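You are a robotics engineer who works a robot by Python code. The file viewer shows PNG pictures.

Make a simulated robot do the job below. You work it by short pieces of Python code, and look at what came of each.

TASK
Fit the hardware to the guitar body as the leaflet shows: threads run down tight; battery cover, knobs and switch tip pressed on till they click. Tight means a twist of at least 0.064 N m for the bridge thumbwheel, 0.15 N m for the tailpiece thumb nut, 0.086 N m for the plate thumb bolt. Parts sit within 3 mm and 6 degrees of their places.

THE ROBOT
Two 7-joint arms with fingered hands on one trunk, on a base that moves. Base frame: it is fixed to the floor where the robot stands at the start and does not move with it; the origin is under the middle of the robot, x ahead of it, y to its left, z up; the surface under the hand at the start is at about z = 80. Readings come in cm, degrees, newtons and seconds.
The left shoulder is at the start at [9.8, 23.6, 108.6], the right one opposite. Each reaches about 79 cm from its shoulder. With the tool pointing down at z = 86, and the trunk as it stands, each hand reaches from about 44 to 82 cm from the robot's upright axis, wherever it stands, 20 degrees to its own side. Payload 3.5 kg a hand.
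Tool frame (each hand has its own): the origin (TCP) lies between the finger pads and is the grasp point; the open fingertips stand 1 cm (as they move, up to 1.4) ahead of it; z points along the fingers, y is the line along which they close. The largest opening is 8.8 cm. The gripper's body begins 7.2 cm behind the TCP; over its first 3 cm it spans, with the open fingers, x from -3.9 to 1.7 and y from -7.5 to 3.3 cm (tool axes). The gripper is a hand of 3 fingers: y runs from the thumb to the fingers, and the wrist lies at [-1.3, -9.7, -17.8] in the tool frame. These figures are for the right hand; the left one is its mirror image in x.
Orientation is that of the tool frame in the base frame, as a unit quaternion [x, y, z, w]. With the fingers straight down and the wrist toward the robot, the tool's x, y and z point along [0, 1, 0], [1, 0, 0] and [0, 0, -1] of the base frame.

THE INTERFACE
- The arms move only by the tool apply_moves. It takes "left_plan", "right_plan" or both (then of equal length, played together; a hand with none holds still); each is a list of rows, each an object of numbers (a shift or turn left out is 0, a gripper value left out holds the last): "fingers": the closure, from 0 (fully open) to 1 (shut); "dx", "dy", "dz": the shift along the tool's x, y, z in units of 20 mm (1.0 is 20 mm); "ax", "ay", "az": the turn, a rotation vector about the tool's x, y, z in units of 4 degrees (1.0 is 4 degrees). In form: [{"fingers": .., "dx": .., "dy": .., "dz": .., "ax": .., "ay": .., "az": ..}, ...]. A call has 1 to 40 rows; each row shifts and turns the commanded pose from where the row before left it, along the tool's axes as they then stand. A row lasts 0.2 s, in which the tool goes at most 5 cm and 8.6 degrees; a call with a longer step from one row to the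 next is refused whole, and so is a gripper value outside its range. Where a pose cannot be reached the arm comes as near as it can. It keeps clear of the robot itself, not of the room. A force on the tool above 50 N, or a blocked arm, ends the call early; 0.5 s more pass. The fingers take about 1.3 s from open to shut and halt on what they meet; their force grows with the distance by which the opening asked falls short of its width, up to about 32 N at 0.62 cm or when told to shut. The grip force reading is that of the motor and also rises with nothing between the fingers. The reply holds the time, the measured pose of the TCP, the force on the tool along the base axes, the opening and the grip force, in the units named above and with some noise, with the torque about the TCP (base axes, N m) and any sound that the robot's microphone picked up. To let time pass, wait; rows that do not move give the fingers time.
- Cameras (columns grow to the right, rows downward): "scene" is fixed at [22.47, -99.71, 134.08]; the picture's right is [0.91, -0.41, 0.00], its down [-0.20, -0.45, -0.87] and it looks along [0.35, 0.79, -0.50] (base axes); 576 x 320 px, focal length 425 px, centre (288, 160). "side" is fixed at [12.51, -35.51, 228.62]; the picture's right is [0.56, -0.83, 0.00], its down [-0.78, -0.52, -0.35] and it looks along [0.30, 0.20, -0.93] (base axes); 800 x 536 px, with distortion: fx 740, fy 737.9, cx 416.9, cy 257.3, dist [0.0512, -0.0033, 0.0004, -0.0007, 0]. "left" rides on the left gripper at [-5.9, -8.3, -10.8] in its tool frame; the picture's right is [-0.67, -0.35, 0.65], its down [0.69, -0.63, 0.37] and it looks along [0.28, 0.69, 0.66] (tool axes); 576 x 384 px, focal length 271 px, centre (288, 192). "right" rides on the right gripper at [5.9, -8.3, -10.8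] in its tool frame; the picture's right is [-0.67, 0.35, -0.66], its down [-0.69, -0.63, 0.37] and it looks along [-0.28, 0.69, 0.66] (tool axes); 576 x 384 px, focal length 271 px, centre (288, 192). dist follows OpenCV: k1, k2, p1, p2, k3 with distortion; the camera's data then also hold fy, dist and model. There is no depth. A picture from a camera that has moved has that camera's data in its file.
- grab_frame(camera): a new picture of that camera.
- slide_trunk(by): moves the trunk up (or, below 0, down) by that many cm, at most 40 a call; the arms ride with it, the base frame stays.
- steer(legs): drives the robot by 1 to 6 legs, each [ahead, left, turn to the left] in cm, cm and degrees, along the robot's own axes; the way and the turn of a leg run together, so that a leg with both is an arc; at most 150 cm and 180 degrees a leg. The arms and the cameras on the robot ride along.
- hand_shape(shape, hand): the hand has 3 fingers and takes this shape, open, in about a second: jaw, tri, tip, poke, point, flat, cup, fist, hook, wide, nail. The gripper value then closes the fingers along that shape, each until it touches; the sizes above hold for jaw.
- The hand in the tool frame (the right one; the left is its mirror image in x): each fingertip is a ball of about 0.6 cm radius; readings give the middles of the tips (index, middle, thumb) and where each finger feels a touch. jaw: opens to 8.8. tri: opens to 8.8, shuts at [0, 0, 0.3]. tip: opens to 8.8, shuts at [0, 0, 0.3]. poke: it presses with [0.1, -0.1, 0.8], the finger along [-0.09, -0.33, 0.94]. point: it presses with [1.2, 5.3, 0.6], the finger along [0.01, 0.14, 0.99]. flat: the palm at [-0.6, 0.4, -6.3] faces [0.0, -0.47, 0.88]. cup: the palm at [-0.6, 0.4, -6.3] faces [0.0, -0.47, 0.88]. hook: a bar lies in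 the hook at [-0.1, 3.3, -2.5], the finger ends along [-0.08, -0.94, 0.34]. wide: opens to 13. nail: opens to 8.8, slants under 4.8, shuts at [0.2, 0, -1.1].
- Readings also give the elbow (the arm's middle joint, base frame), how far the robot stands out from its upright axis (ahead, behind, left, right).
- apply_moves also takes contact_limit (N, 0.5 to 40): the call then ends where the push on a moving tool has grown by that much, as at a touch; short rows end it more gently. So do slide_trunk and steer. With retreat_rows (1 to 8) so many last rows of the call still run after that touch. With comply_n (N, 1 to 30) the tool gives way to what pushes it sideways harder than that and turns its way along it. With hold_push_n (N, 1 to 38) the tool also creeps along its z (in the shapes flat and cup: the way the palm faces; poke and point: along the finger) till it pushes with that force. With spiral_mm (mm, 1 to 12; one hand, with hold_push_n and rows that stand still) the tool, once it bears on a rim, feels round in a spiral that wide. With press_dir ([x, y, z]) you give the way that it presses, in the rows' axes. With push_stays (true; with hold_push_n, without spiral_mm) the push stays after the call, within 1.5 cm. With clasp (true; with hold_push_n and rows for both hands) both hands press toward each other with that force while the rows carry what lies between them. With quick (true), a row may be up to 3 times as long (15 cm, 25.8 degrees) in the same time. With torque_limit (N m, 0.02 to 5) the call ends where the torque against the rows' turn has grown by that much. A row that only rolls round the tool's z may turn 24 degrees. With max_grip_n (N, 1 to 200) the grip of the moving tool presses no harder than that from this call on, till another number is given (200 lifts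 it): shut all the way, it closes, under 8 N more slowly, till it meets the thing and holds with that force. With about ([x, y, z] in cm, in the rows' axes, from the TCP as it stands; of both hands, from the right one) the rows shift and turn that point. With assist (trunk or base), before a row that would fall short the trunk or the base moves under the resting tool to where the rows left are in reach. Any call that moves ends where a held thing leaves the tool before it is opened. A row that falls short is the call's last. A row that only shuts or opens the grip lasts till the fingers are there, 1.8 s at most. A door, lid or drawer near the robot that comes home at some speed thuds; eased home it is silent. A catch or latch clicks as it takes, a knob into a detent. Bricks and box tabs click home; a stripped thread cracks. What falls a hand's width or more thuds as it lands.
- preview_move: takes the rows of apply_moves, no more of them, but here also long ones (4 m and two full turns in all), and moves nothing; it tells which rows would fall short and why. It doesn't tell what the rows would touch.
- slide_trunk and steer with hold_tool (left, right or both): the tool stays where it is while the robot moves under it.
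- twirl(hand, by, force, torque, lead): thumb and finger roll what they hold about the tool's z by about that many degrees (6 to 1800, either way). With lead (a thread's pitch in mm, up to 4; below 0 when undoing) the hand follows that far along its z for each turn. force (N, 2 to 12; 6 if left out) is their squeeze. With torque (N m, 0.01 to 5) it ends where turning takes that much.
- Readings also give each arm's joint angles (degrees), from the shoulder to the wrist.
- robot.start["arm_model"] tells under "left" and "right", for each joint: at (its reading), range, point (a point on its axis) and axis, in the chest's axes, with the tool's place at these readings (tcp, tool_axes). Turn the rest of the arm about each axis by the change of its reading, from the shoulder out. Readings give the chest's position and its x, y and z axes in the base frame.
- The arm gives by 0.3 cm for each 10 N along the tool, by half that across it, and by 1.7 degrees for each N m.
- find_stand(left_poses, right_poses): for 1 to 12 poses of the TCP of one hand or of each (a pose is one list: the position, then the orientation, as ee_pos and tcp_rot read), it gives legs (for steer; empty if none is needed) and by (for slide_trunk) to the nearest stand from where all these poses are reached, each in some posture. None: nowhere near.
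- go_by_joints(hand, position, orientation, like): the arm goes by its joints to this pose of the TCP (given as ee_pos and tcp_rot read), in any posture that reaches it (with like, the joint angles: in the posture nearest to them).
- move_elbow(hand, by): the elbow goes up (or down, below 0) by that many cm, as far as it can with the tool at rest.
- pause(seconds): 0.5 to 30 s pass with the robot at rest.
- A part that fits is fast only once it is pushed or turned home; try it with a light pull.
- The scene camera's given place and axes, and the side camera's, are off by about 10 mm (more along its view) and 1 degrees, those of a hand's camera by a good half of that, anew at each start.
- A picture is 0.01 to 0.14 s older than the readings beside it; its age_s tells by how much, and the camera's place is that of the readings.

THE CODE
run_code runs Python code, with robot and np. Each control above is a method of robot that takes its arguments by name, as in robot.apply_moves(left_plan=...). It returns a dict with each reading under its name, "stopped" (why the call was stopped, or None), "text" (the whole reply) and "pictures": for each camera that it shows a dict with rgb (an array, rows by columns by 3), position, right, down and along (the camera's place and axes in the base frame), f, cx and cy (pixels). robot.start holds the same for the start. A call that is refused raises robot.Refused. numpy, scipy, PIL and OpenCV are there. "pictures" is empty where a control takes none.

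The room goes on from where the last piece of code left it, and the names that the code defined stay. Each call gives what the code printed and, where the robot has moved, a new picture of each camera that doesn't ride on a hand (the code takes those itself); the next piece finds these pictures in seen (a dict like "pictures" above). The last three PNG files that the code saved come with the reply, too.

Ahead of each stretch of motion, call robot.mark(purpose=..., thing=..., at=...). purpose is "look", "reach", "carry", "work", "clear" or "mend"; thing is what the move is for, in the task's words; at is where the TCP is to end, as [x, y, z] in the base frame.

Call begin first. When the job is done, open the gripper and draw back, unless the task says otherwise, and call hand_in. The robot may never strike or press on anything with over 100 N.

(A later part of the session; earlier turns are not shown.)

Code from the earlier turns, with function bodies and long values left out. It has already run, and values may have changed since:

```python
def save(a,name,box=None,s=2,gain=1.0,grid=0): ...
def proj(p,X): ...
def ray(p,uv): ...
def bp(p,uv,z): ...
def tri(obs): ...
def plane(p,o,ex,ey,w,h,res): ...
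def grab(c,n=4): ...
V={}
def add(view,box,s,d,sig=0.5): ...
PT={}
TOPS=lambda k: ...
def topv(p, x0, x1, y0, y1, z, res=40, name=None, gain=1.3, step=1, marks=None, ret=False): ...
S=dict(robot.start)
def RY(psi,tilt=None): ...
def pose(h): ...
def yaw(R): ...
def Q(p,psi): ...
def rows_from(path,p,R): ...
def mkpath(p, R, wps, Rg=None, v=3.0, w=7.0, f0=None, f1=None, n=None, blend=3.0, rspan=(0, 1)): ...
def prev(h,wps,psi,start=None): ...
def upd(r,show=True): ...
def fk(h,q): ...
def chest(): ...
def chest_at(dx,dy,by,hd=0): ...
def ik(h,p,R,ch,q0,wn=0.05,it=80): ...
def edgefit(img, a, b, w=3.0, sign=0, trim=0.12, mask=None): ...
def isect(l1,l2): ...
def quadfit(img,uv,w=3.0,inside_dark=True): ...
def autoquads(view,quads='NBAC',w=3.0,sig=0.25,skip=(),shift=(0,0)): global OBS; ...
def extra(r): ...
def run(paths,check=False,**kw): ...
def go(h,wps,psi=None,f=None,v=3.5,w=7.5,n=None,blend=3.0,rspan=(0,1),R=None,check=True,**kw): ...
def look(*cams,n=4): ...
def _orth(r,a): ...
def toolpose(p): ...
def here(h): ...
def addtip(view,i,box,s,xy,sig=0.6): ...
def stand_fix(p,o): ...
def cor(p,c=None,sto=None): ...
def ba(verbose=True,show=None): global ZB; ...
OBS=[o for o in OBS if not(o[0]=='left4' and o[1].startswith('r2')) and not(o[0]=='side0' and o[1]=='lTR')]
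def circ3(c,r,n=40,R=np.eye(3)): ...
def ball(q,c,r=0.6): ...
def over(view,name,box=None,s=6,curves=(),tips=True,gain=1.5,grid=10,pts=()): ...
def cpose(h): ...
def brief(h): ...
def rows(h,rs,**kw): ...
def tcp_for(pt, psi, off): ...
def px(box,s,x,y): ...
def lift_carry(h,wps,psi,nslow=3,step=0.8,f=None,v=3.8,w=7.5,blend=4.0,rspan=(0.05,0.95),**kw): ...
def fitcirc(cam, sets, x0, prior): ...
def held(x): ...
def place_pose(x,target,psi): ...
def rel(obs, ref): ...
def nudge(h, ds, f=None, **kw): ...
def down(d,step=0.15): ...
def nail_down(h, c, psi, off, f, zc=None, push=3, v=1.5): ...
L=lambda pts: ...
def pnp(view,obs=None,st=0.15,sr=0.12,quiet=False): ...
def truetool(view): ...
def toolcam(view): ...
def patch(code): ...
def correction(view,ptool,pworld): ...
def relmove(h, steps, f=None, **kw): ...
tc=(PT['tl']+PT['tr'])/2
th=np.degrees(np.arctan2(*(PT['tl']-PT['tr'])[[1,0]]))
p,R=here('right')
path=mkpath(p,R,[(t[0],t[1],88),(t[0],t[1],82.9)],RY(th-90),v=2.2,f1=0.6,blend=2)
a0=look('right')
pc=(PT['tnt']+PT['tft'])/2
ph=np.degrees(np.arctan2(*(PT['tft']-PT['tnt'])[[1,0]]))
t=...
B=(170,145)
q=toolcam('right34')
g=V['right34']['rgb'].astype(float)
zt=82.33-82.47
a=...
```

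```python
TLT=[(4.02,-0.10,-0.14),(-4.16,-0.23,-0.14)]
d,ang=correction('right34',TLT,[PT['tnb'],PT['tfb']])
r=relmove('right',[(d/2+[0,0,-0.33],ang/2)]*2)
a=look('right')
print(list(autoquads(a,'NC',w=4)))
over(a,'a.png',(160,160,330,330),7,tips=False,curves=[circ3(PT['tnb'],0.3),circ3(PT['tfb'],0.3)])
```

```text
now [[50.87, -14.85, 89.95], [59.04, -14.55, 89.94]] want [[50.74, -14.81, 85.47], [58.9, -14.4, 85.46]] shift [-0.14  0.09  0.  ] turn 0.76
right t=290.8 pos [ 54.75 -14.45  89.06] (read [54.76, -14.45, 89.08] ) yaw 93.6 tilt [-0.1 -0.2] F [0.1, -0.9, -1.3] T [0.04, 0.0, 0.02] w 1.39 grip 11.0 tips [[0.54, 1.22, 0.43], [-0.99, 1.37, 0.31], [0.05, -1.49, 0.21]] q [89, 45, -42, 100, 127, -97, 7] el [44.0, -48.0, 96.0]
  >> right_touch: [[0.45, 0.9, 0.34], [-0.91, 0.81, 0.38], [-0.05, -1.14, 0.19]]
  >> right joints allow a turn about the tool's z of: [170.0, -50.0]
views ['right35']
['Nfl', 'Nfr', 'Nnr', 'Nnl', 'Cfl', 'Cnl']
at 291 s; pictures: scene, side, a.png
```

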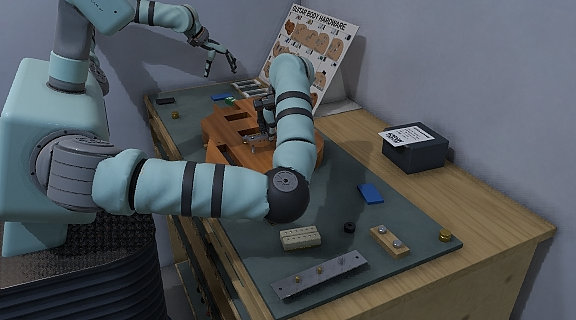

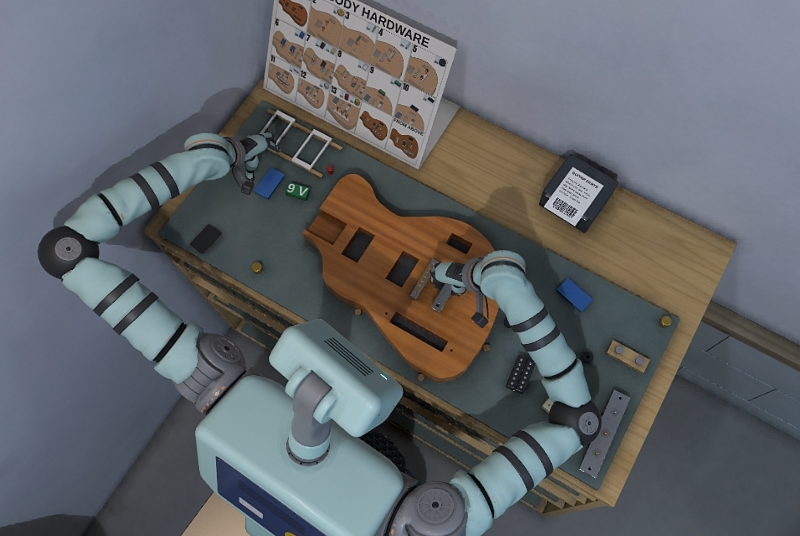

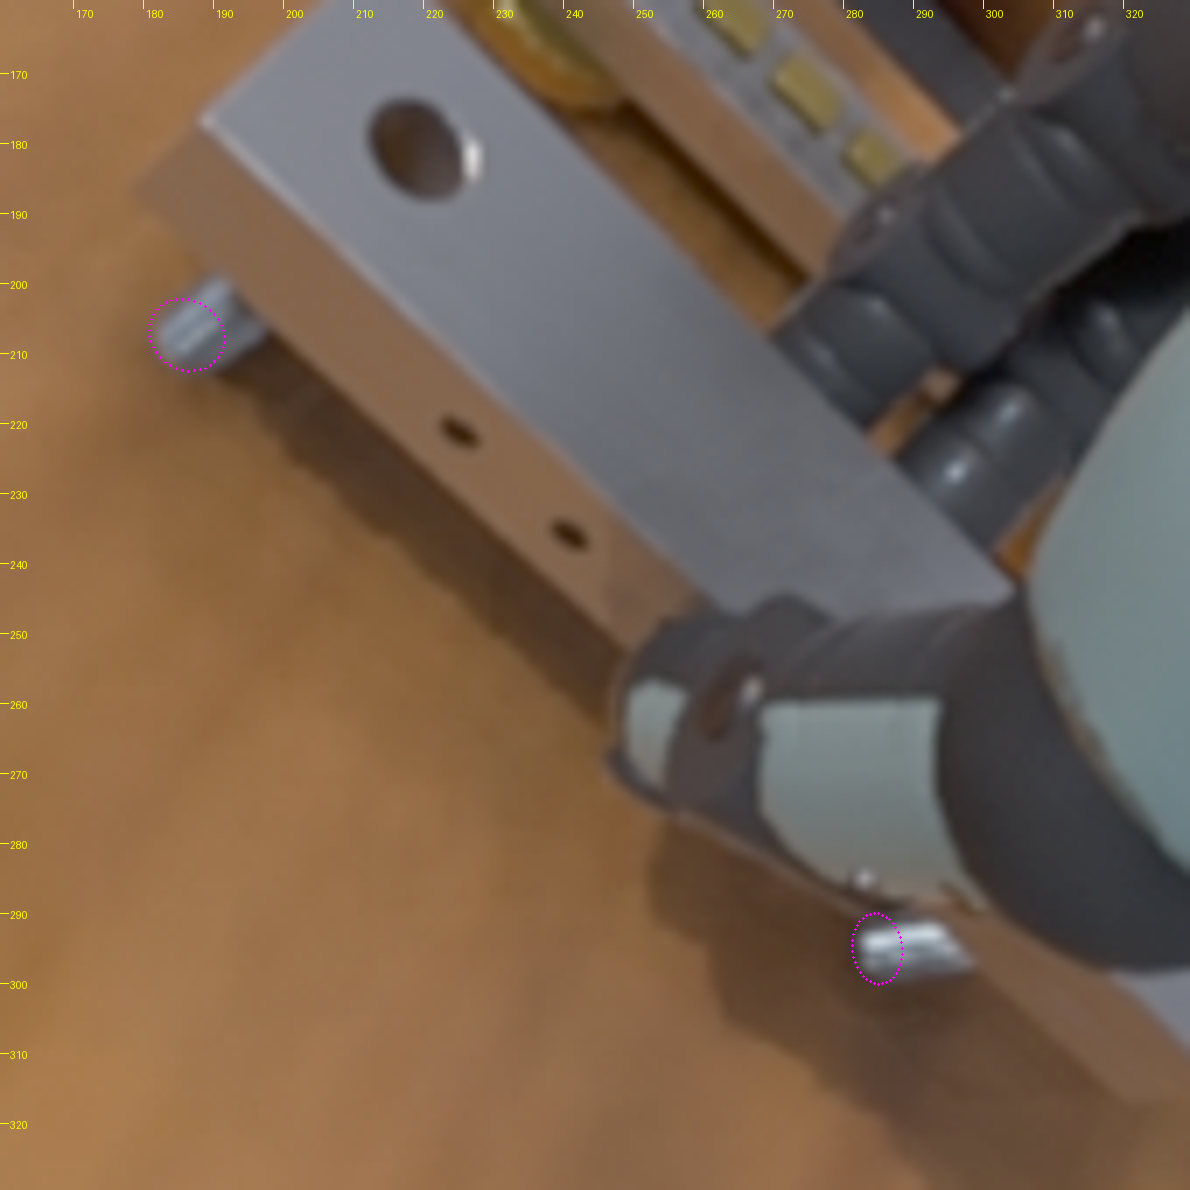

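```python
add('right35',(160,160),7,dict(tnb=(192,336),tfb=(881,951)),0.4)
pnp('right35')
d,ang=correction('right35',TLT,[PT['tnb'],PT['tfb']])
r=relmove('right',[(d+[0,0,-0.02],ang)]+[(x,0) for x in down(0.6,0.12)+down(2.25,0.22)],contact_limit=3.5)
a=look('right')
over(a,'a.png',(160,140,340,330),6,tips=False,pts=[PT['tnt']])
```

```text
right35 pnp shift [-0.05 -0.06  0.06] rot [0.02 0.03 0.09] res {'Nfl': [0.4, 0.2], 'Nfr': [0.1, 0.3], 'Nnr': [-0.3, 0.1], 'Nnl': [0.1, -0.1], 'Cfl': [-0.1, -0.1], 'Cnl': [-0.0, -0.3], 'tnb': [0.1, 0.5], 'tfb': [-0.2, -0.4]}
now [[50.7, -14.86, 89.28], [58.87, -14.48, 89.26]] want [[50.74, -14.81, 85.47], [58.9, -14.4, 85.46]] shift [0.04 0.06 0.  ] turn 0.23
right t=295.0 pos [ 54.74 -14.32  86.45] (read [54.81, -14.48, 86.37] ) yaw 94.0 tilt [-0.1 -0.3] F [0.1, -0.5, -1.2] T [0.0, -0.01, 0.03] w 1.55 grip 11.3 tips [[0.44, 1.25, 0.38], [-0.93, 1.32, 0.3], [0.05, -1.49, 0.21]] q [85, 43, -41, 100, 123, -96, 5] el [44.0, -47.0, 93.0]
  >> right_touch: [[0.41, 0.85, 0.42], [-0.87, 0.86, 0.3], [0.0, -1.09, 0.16]]
  >> right joints allow a turn about the tool's z of: [170.0, -50.0]
  >> stopped in row 17 (right hand): the force on the tool changed by as much as was asked; the commanded pose now lies on the row's line, as far along as the tool got
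views ['right36']
at 295 s; pictures: scene, side, a.png
```

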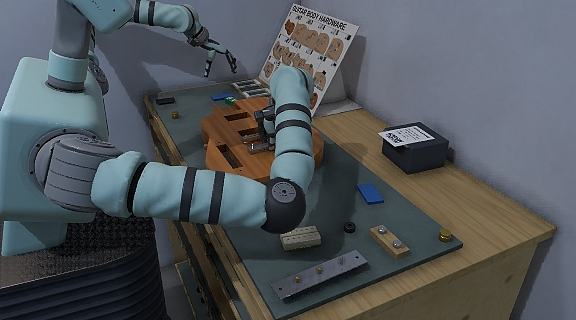

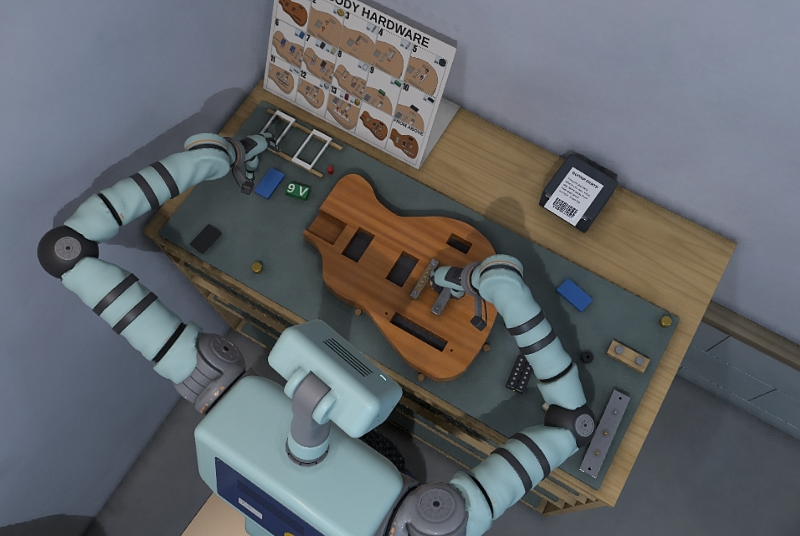

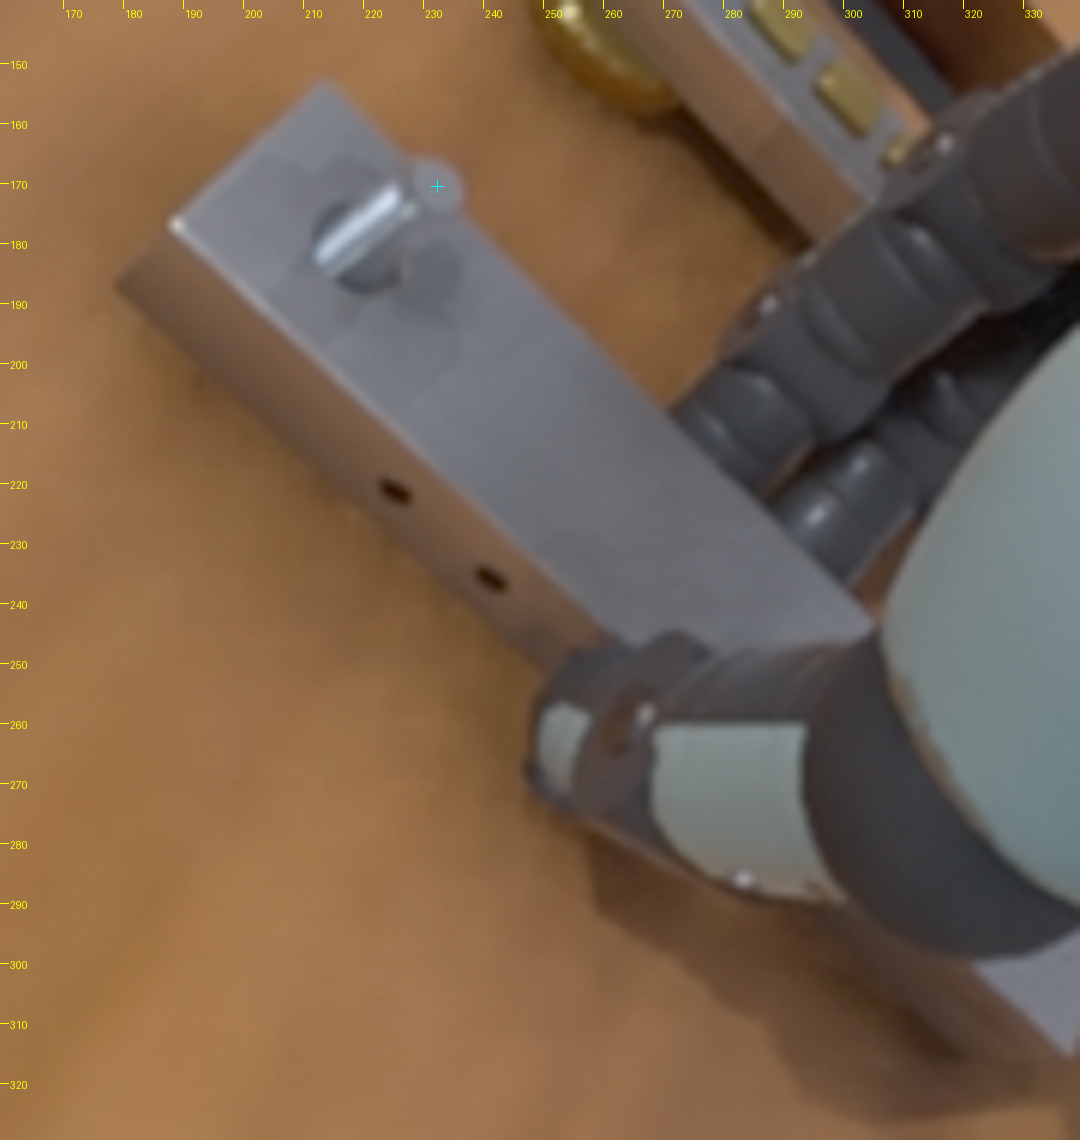

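```python
robot.mark(purpose='clear',thing='tailpiece',at=[54.8,-14.4,92])
r=rows('right',[dict(fingers=0.64)])
n1=PT['nut1']
robot.mark(purpose='reach',thing='tailpiece thumb nut',at=[float(n1[0]),float(n1[1]),82.3])
p,R=here('right')
path=mkpath(p,R,[p+[0,0,6],(n1[0],n1[1]+1,92),(n1[0],n1[1],89)],RY(12),v=3.5,blend=3,rspan=(0.15,0.95))
path=[(a,b,None if i<4 else 0.3) for i,(a,b,c) in enumerate(path)]
run({'right':path},True)
r=upd(robot.hand_shape(shape='tip',hand='right')); brief('right'); extra(r)
a=look('right')
over(a,'a.png',None,2.5,grid=20,curves=[circ3(n1,1.1)])
topv(V['side2'],44,70,-34,-8,ZB,35,'b.png',step=2,marks=[n1])
```

```text
right t=296.5 pos [ 54.63 -14.5   86.59] (read [54.78, -14.52, 86.33] ) yaw 94.1 tilt [-0.1 -0.2] F [0.5, 0.3, 1.5] T [-0.02, -0.03, 0.0] w 3.49 grip 1.2 tips [[0.5, 2.51, 0.25], [-0.99, 2.32, 0.28], [0.0, -2.27, 0.18]] q [85, 43, -41, 100, 123, -96, 5] el [44.0, -47.0, 93.0]
  >> left_mean force: [-0.12, -0.2, -0.01]
  >> right_mean force: [0.07, -0.2, 1.03]
  >> right_touch: [-, [-0.61, 2.23, 0.96], -]
  >> right joints allow a turn about the tool's z of: [170.0, -50.0]
right t=300.6 pos [ 57.83 -27.97  88.85] (read [57.87, -28.01, 88.8] ) yaw 11.8 tilt [-0.3  0.1] F [-0.8, 0.5, 0.0] T [0.0, 0.0, -0.01] w 6.3 grip 0.0 tips [[0.51, 3.55, 0.38], [-0.91, 3.63, 0.15], [-0.01, -3.79, 0.31]] q [91, 70, -52, 123, 96, -98, 93] el [38.0, -58.0, 102.0]
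  >> right joints allow a turn about the tool's z of: [100.0, -110.0]
right t=301.5 pos [ 57.84 -27.96  88.87] (read [57.86, -28.01, 88.82] ) yaw 11.8 tilt [-0.3  0. ] F [0.1, -0.1, -0.1] T [0.01, 0.0, 0.01] w 7.65 grip 0.1 tips [[-0.05, 4.88, 0.13], [-0.82, -0.27, -3.83], [0.01, -5.0, 0.1]] q [91, 70, -52, 123, 96, -98, 93] el [38.0, -58.0, 102.0]
views ['right37']
at 304 s; pictures: scene, side, a.png, b.png
```

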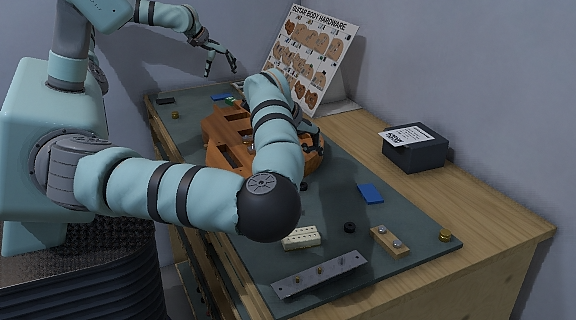

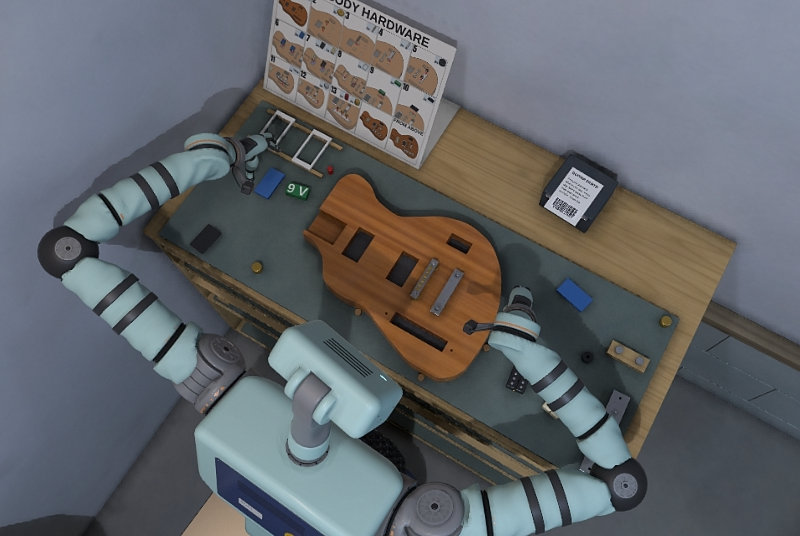

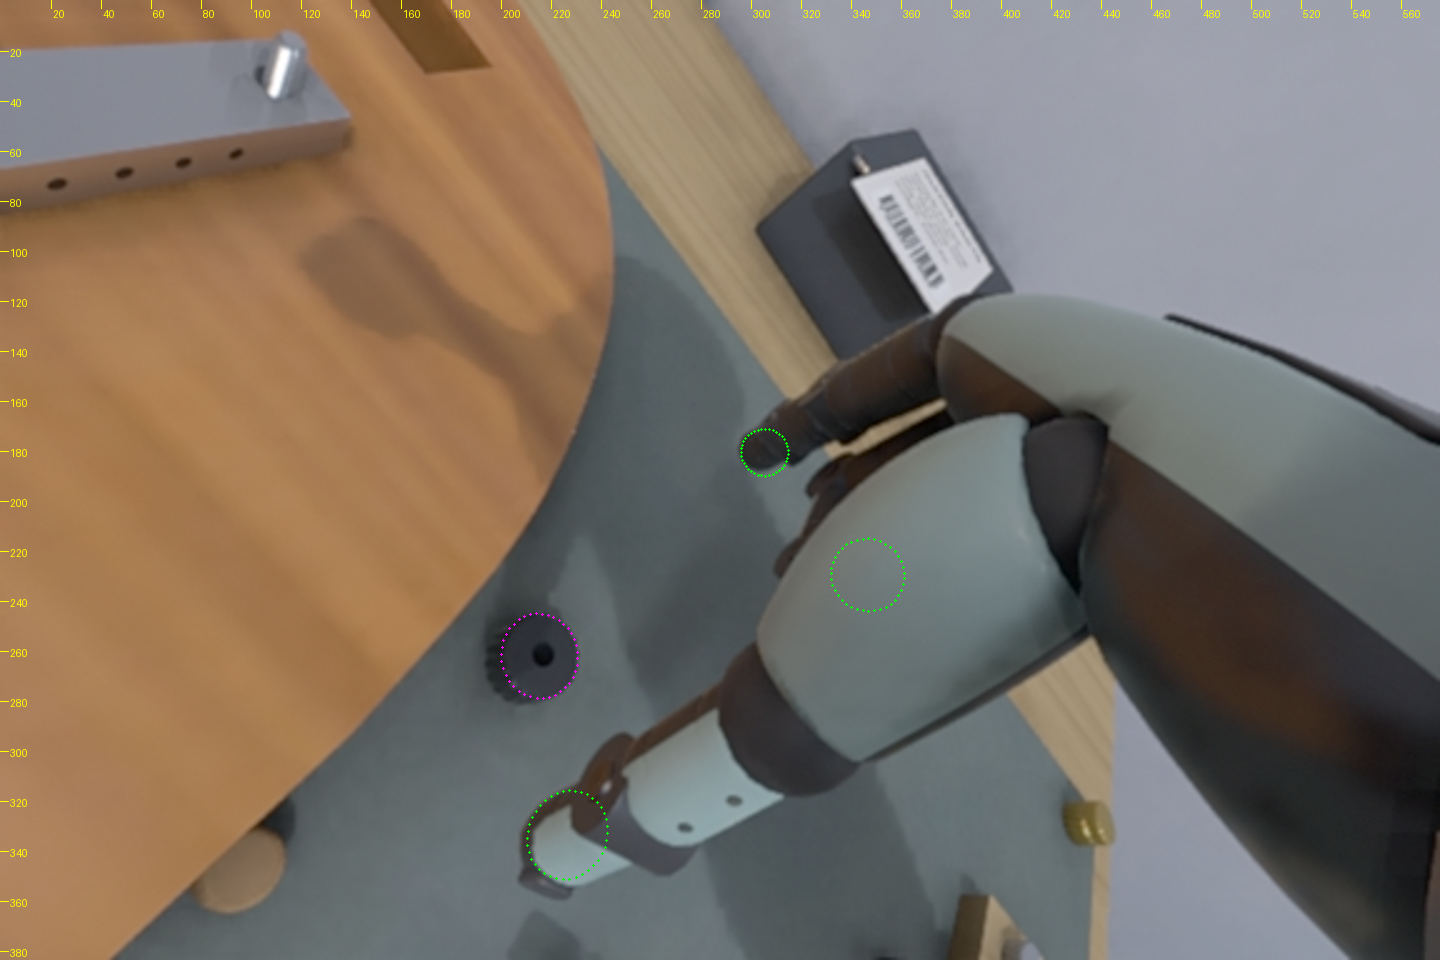

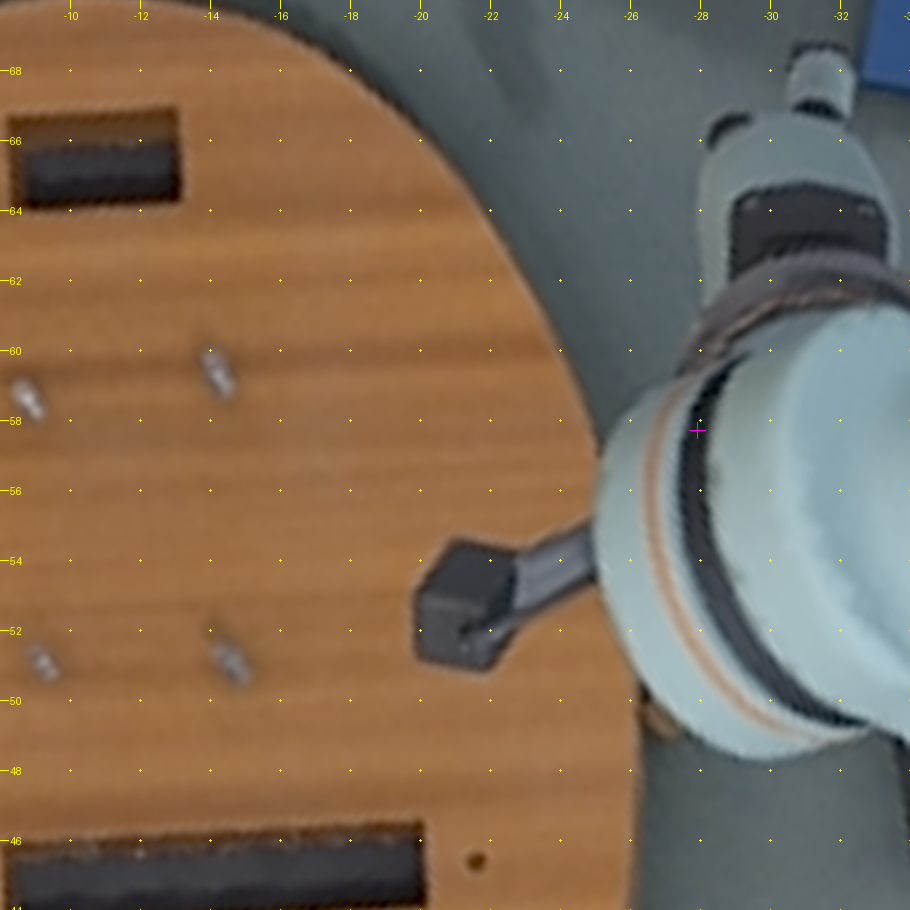

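```python
u=px((0,0),2.5,543,655); OBS.append(('right37','nut1',u,0.4)); n1=bp(cor(V['right37']),u,82.5); print(n1)
n1=(n1+PT['nut1'])/2
t=tcp_for(n1,12,[0,-0.03,0]); p,R=here('right')
run({'right':mkpath(p,R,[(t[0],t[1],86),(t[0],t[1],82.35)],RY(12),v=1.2,f1=0.62,blend=1)},True)
a=look('right')
over(a,'a.png',(220,180,340,300),8,grid=10,curves=[circ3(n1,1.1),circ3(n1,0.3)])
```

```text
[ 57.76 -27.98  82.5 ]
right t=309.5 pos [ 57.6  -27.88  82.23] (read [57.85, -27.88, 82.23] ) yaw 11.7 tilt [ 0.1 -0.2] F [0.1, -1.1, -0.2] T [-0.01, -0.03, -0.02] w 3.36 grip 0.1 tips [[0.04, 2.29, 0.37], [-0.84, -0.34, -3.98], [0.01, -2.38, 0.33]] q [82, 68, -55, 125, 83, -93, 93] el [38.0, -58.0, 98.0]
  >> right joints allow a turn about the tool's z of: [50.0, -130.0]
views ['right38']
at 310 s; pictures: scene, side, a.png
```

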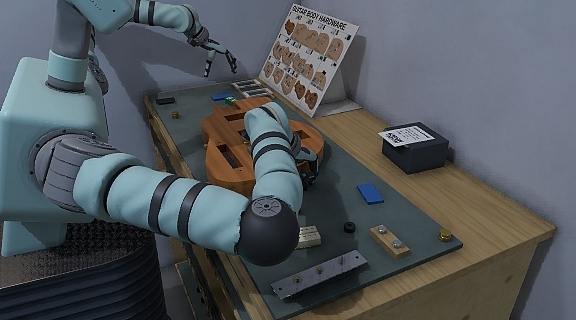

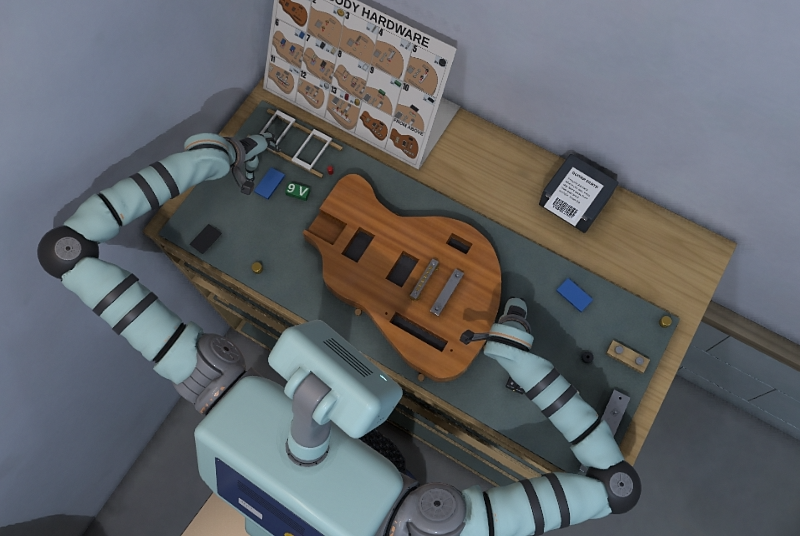

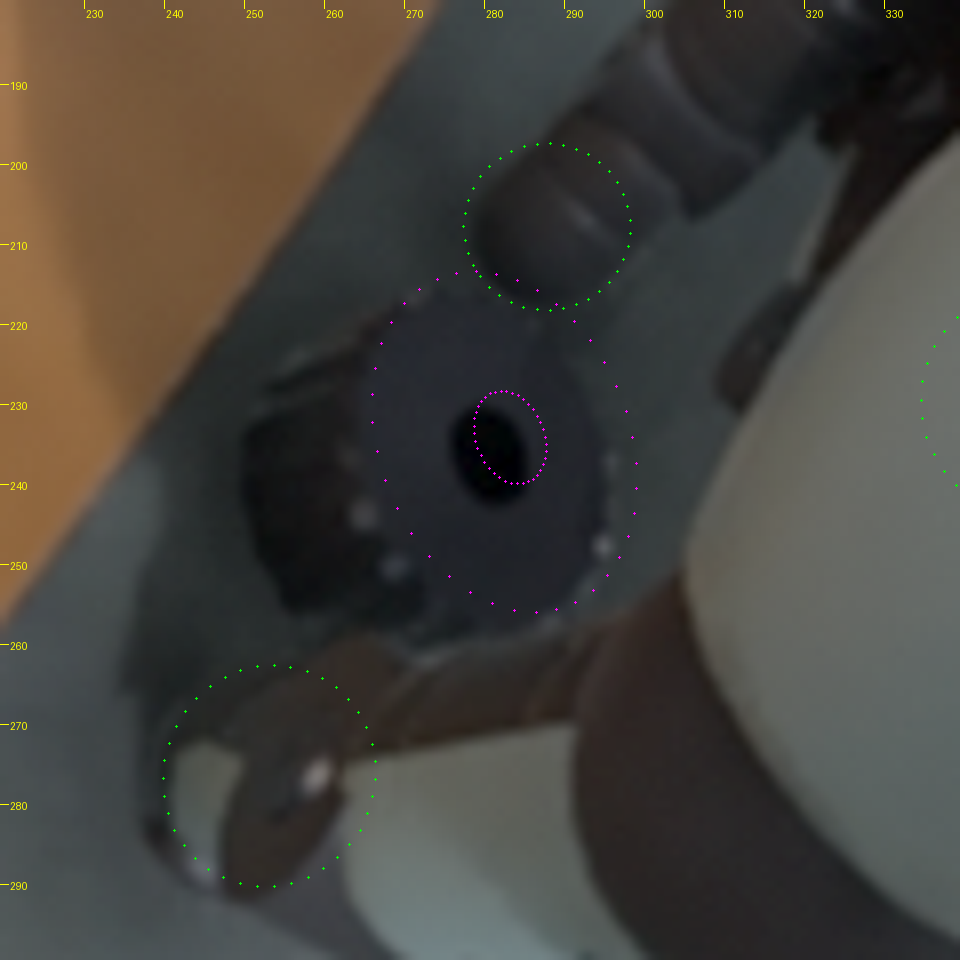

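```python
u=px((220,180),8,490,456); c=bp(toolcam('right38'),u,-0.2); print(c)
if abs(c[0])>0.1: rows('right',[dict(dx=float(c[0])/2)])
r=rows('right',[dict(fingers=1.0)],max_grip_n=8)
a0=look('right')
over(a0,'c.png',(240,200,310,270),14,grid=5,tips=False,gain=2.2)
if 1.5<S['right_gripper_width']<2.4:
    t=tcp_for(PT['tft'],45,[0,-0.1,0])
    robot.mark(purpose='carry',thing='tailpiece thumb nut',at=[float(t[0]),float(t[1]),88.3])
    lift_carry('right',[92,(t[0],t[1]-1,92),(t[0],t[1],89.6)],45,nslow=2,rspan=(0.3,0.95),blend=3)
    a=look('right')
    over(a,'a.png',(220,195,310,275),12,tips=False,grid=5,pts=[PT['tft']],gain=2.0)
    over(a,'b.png',None,2.5,tips=False,grid=20,pts=[PT[k] for k in('tnt','tft','bnt','bft','Afl','Afr','Anr','Anl','Bnr','Bnl','Bfr','Bfl')])
```

```text
[-0.07 -0.04 -0.2 ]
right t=310.2 pos [ 57.62 -27.89  82.26] (read [57.86, -27.89, 82.26] ) yaw 11.7 tilt [ 0.1 -0.2] F [-0.1, 0.4, 0.5] T [0.02, -0.01, 0.0] w 1.99 grip 0.1 tips [[0.01, 1.69, 0.41], [-0.84, -0.34, -3.98], [-0.03, -1.72, 0.28]] q [82, 68, -55, 125, 83, -93, 93] el [38.0, -58.0, 98.0]
  >> left_mean force: [-0.1, -0.06, 0.04]
  >> right_mean force: [0.32, 0.37, 0.21]
  >> right_touch: [[0.15, 1.59, 0.74], -, [-0.16, -1.08, 0.29]]
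  >> right joints allow a turn about the tool's z of: [50.0, -130.0]
views ['right39']
right t=312.9 pos [ 59.02 -14.11  89.81] (read [59.0, -14.1, 89.7] ) yaw 45.3 tilt [0.4 0.2] F [-0.3, 0.4, 0.0] T [-0.01, 0.02, -0.02] w 1.99 grip 3.9 tips [[-0.05, 1.5, 0.3], [-0.71, -0.33, -4.79], [-0.02, -1.59, 0.23]] q [94, 48, -50, 107, 97, -92, 59] el [44.0, -48.0, 98.0]
  >> right_touch: [[-0.08, 1.1, 0.31], -, [-0.24, -1.07, 0.19]]
  >> right joints allow a turn about the tool's z of: [120.0, -90.0]
views ['right40']
at 313 s; pictures: scene, side, c.png, a.png, b.png
```

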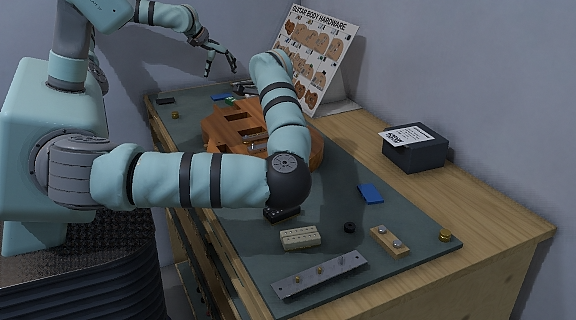

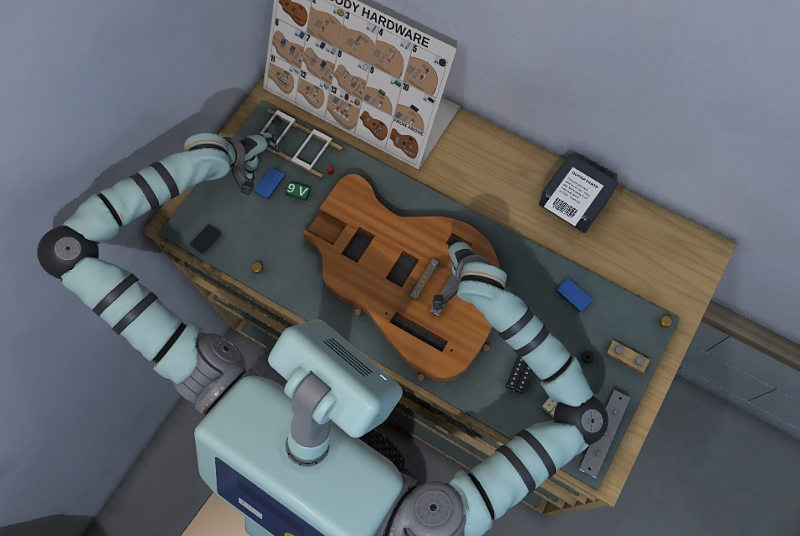

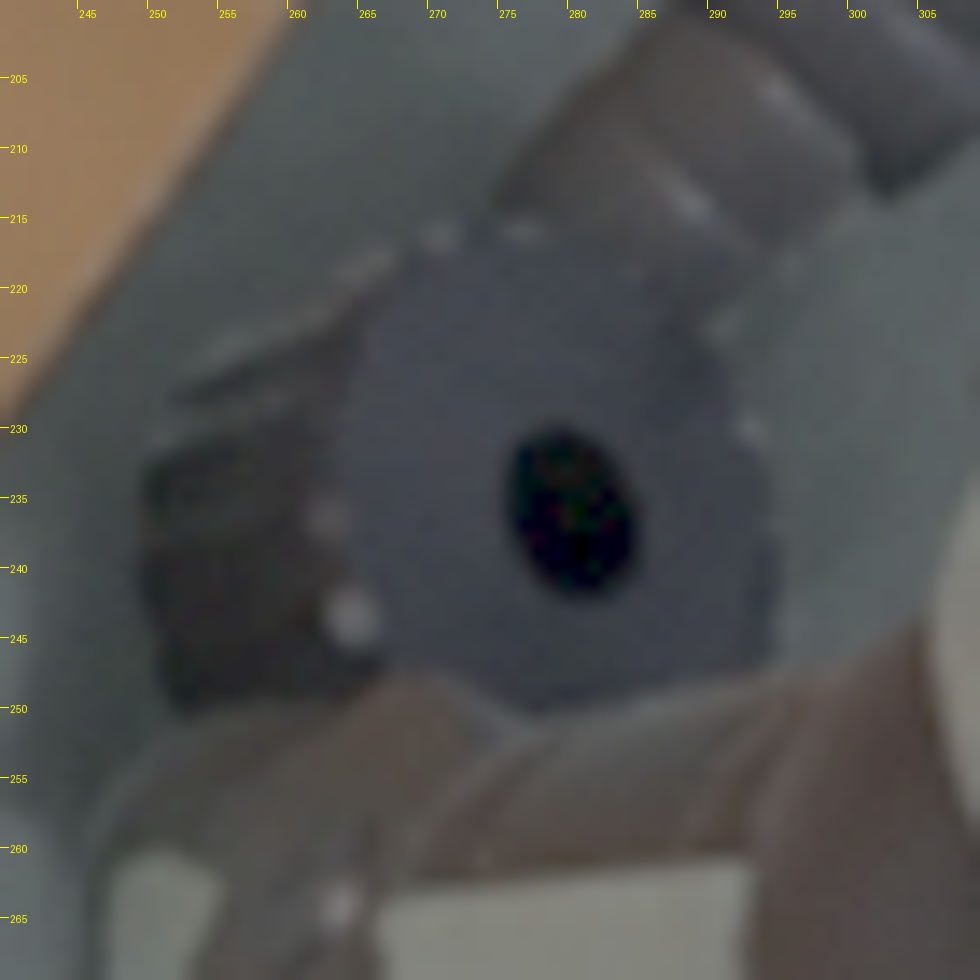

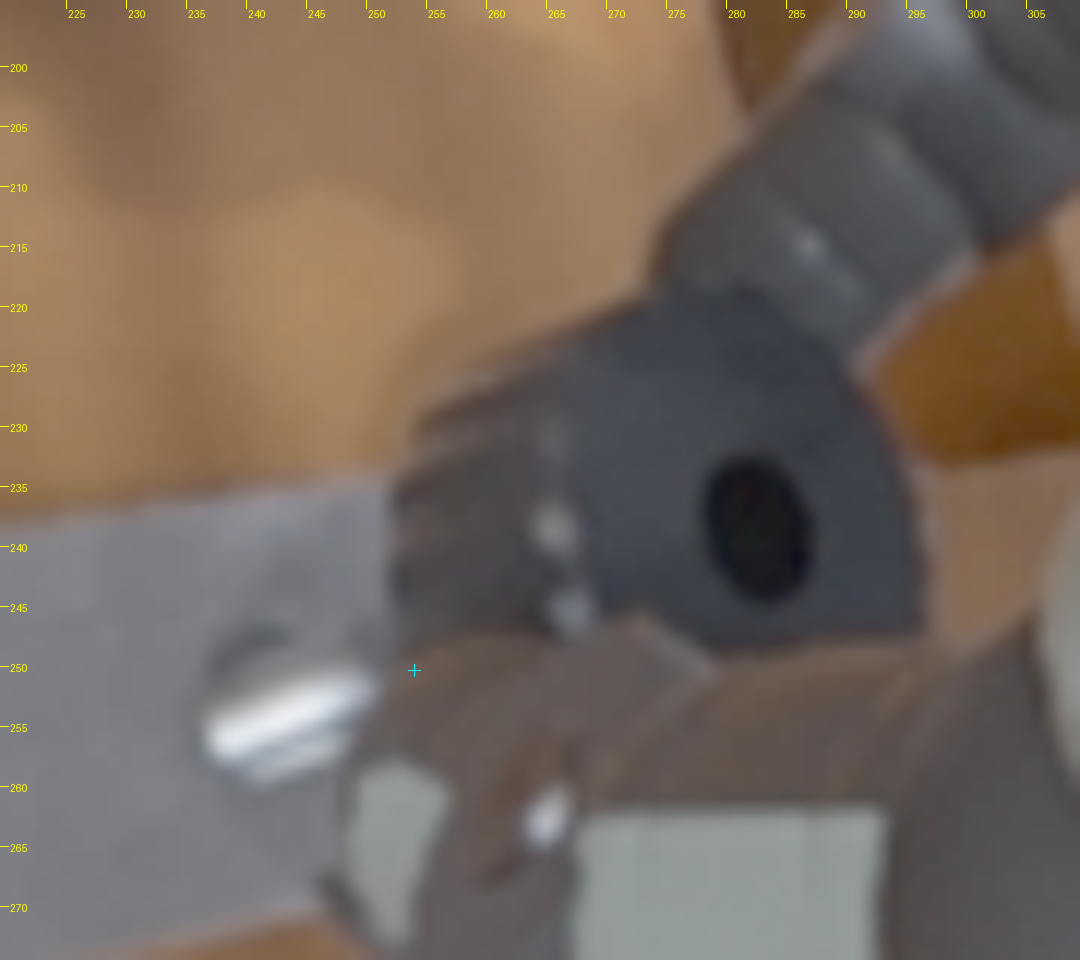

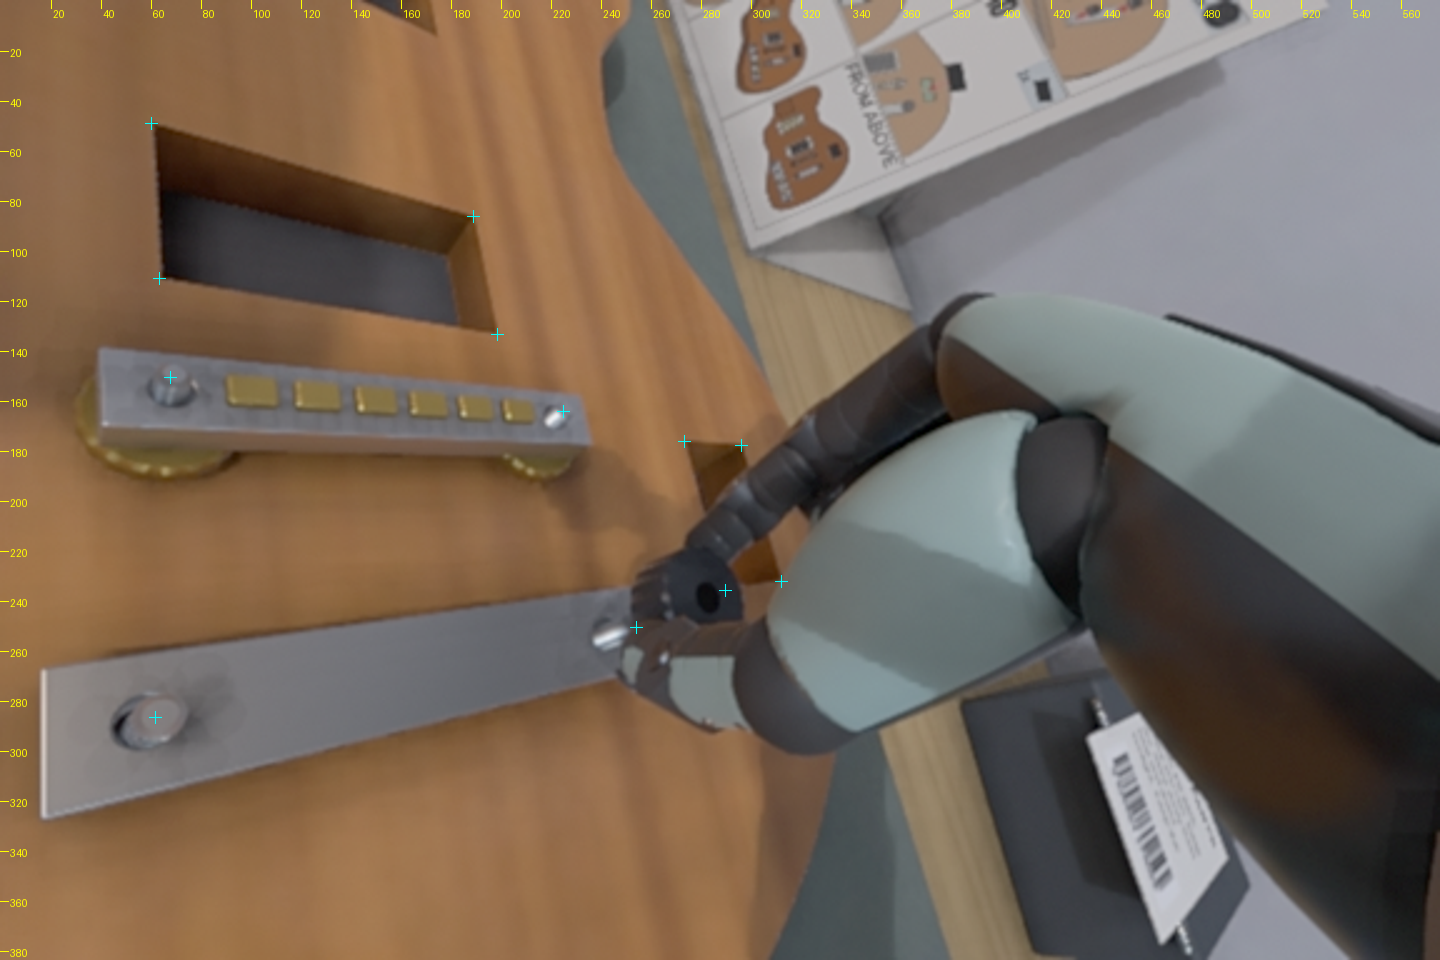

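```python
print(list(autoquads('right40','B',w=3)))
add('right40',(0,0),2.5,dict(tnt=(160,717),Anl=(687,442),Afl=(742,444),Afr=(782,580)),0.7)
pnp('right40')
c=bp(toolcam('right40'),px((220,195),12,758,529),-0.2); print(c)
print('stud foot',bp(cor(V['right40']),px((220,195),12,256,722),ZB+1.2))
NT=[c+[0,0,1.2]]
d,ang=correction('right40',NT,[PT['tft']])
r=relmove('right',[(d/2+[0,0,-0.33],0)]*2,f=1.0)
a=look('right')
print(list(autoquads(a,'B',w=3))); pnp(a)
d,ang=correction(a,NT,[PT['tft']])
over(a,'a.png',(220,195,310,275),12,tips=False,grid=5,curves=[circ3(np.r_[PT['tft'][:2],ZB+1.2],0.3)],gain=2.0)
```

```text
['Bfl', 'Bfr', 'Bnr', 'Bnl']
right40 pnp shift [-0.05 -0.    0.  ] rot [-0.04  0.02  0.01] res {'Bfl': [0.2, -0.0], 'Bfr': [0.1, 0.1], 'Bnr': [-0.1, -0.0], 'Bnl': [-0.1, 0.1], 'tnt': [-0.0, -0.4], 'Anl': [-0.6, -0.3], 'Afl': [0.3, 0.3], 'Afr': [0.3, 0.2]}
[-0.22 -0.05 -0.2 ]
stud foot [ 58.75 -14.37  86.66]
now [[59.1, -14.32, 88.81]] want [[58.9, -14.38, 87.83]] shift [-0.2  -0.06  0.  ] turn 0.00
right t=313.7 pos [ 58.85 -14.34  89.02] (read [58.9, -14.29, 88.99] ) yaw 45.3 tilt [0.3 0.2] F [-0.5, 0.4, -0.5] T [-0.03, 0.01, 0.0] w 1.99 grip 3.6 tips [[-0.05, 1.5, 0.3], [-0.62, -0.26, -4.76], [-0.02, -1.59, 0.23]] q [93, 48, -50, 108, 96, -91, 59] el [44.0, -48.0, 98.0]
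  >> right_touch: [[-0.1, 1.1, 0.3], -, [-0.19, -1.08, 0.11]]
  >> right joints allow a turn about the tool's z of: [120.0, -100.0]
views ['right41']
['Bfl', 'Bfr', 'Bnr', 'Bnl']
right41 pnp shift [-0.    0.05  0.08] rot [-0.01  0.01  0.03] res {'Bfl': [0.1, -0.0], 'Bfr': [-0.0, 0.1], 'Bnr': [-0.1, -0.2], 'Bnl': [0.1, 0.1]}
now [[58.97, -14.49, 88.1]] want [[58.9, -14.38, 87.83]] shift [-0.07  0.11  0.  ] turn 0.00
at 314 s; pictures: scene, side, a.png
```

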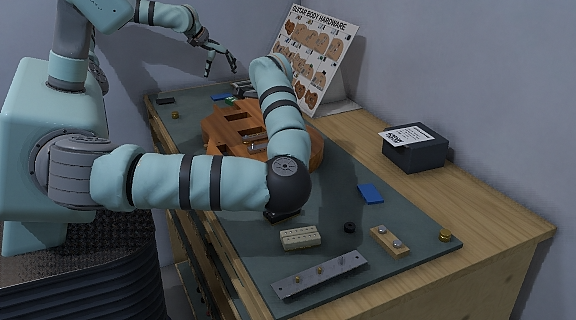

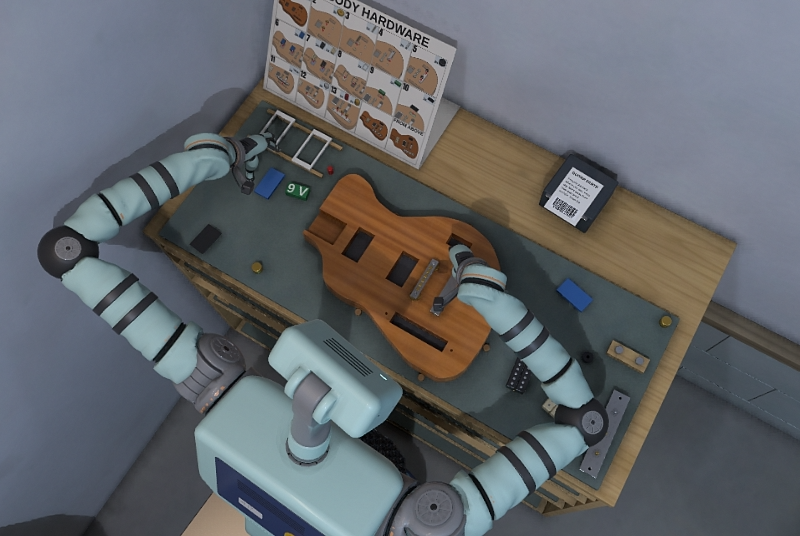

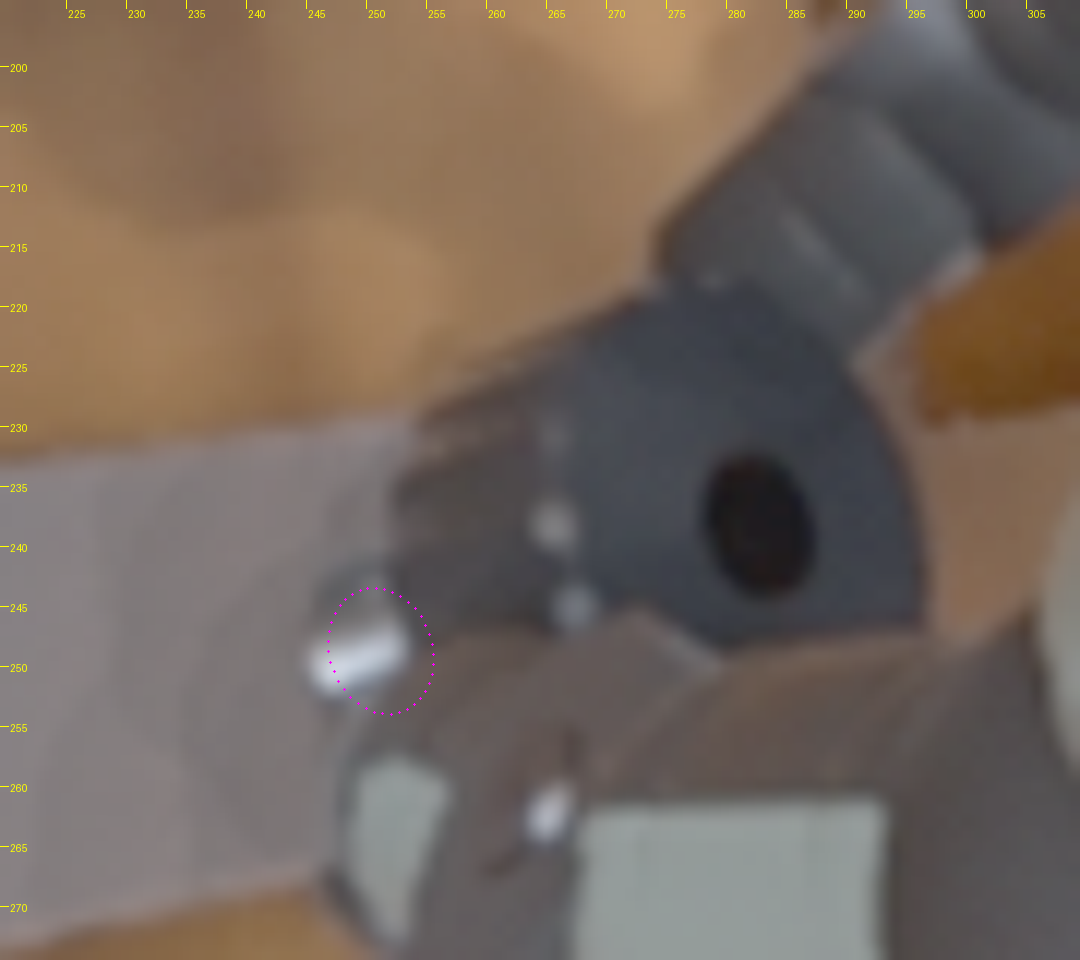

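```python
r=relmove('right',[(d+[0,0,-0.02],0)]+[(x,0) for x in down(1.5,0.12)],contact_limit=2.2)
a=look('right')
print(list(autoquads(a,'B',w=4))); pnp(a)
d,ang=correction(a,NT,[PT['tft']])
over(a,'a.png',(220,195,310,275),12,tips=False,grid=5,curves=[circ3(PT['tft'],0.3)],gain=2.0)
```

```text
right t=316.6 pos [ 58.6  -14.24  88.04] (read [58.7, -14.16, 87.89] ) yaw 45.2 tilt [0.4 0.2] F [1.3, 0.7, 0.4] T [0.0, -0.02, -0.02] w 1.87 grip 4.4 tips [[0.03, 1.42, 0.29], [-0.62, -0.26, -4.76], [0.07, -1.53, 0.11]] q [92, 48, -50, 108, 95, -90, 60] el [44.0, -49.0, 97.0]
  >> right_touch: [[0.02, 1.11, 0.26], -, [-0.13, -1.02, 0.17]]
  >> right joints allow a turn about the tool's z of: [120.0, -100.0]
  >> stopped in row 12 (right hand): the force on the tool changed by as much as was asked; the commanded pose now lies on the row's line, as far along as the tool got
views ['right42']
['Bfl', 'Bfr', 'Bnr', 'Bnl']
right42 pnp shift [0.09 0.08 0.03] rot [-0.01  0.02  0.02] res {'Bfl': [0.1, -0.0], 'Bfr': [-0.1, 0.1], 'Bnr': [0.0, -0.2], 'Bnl': [-0.0, 0.1]}
now [[58.82, -14.35, 87.07]] want [[58.9, -14.38, 87.83]] shift [ 0.08 -0.04  0.  ] turn 0.00
at 317 s; pictures: scene, side, a.png
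```

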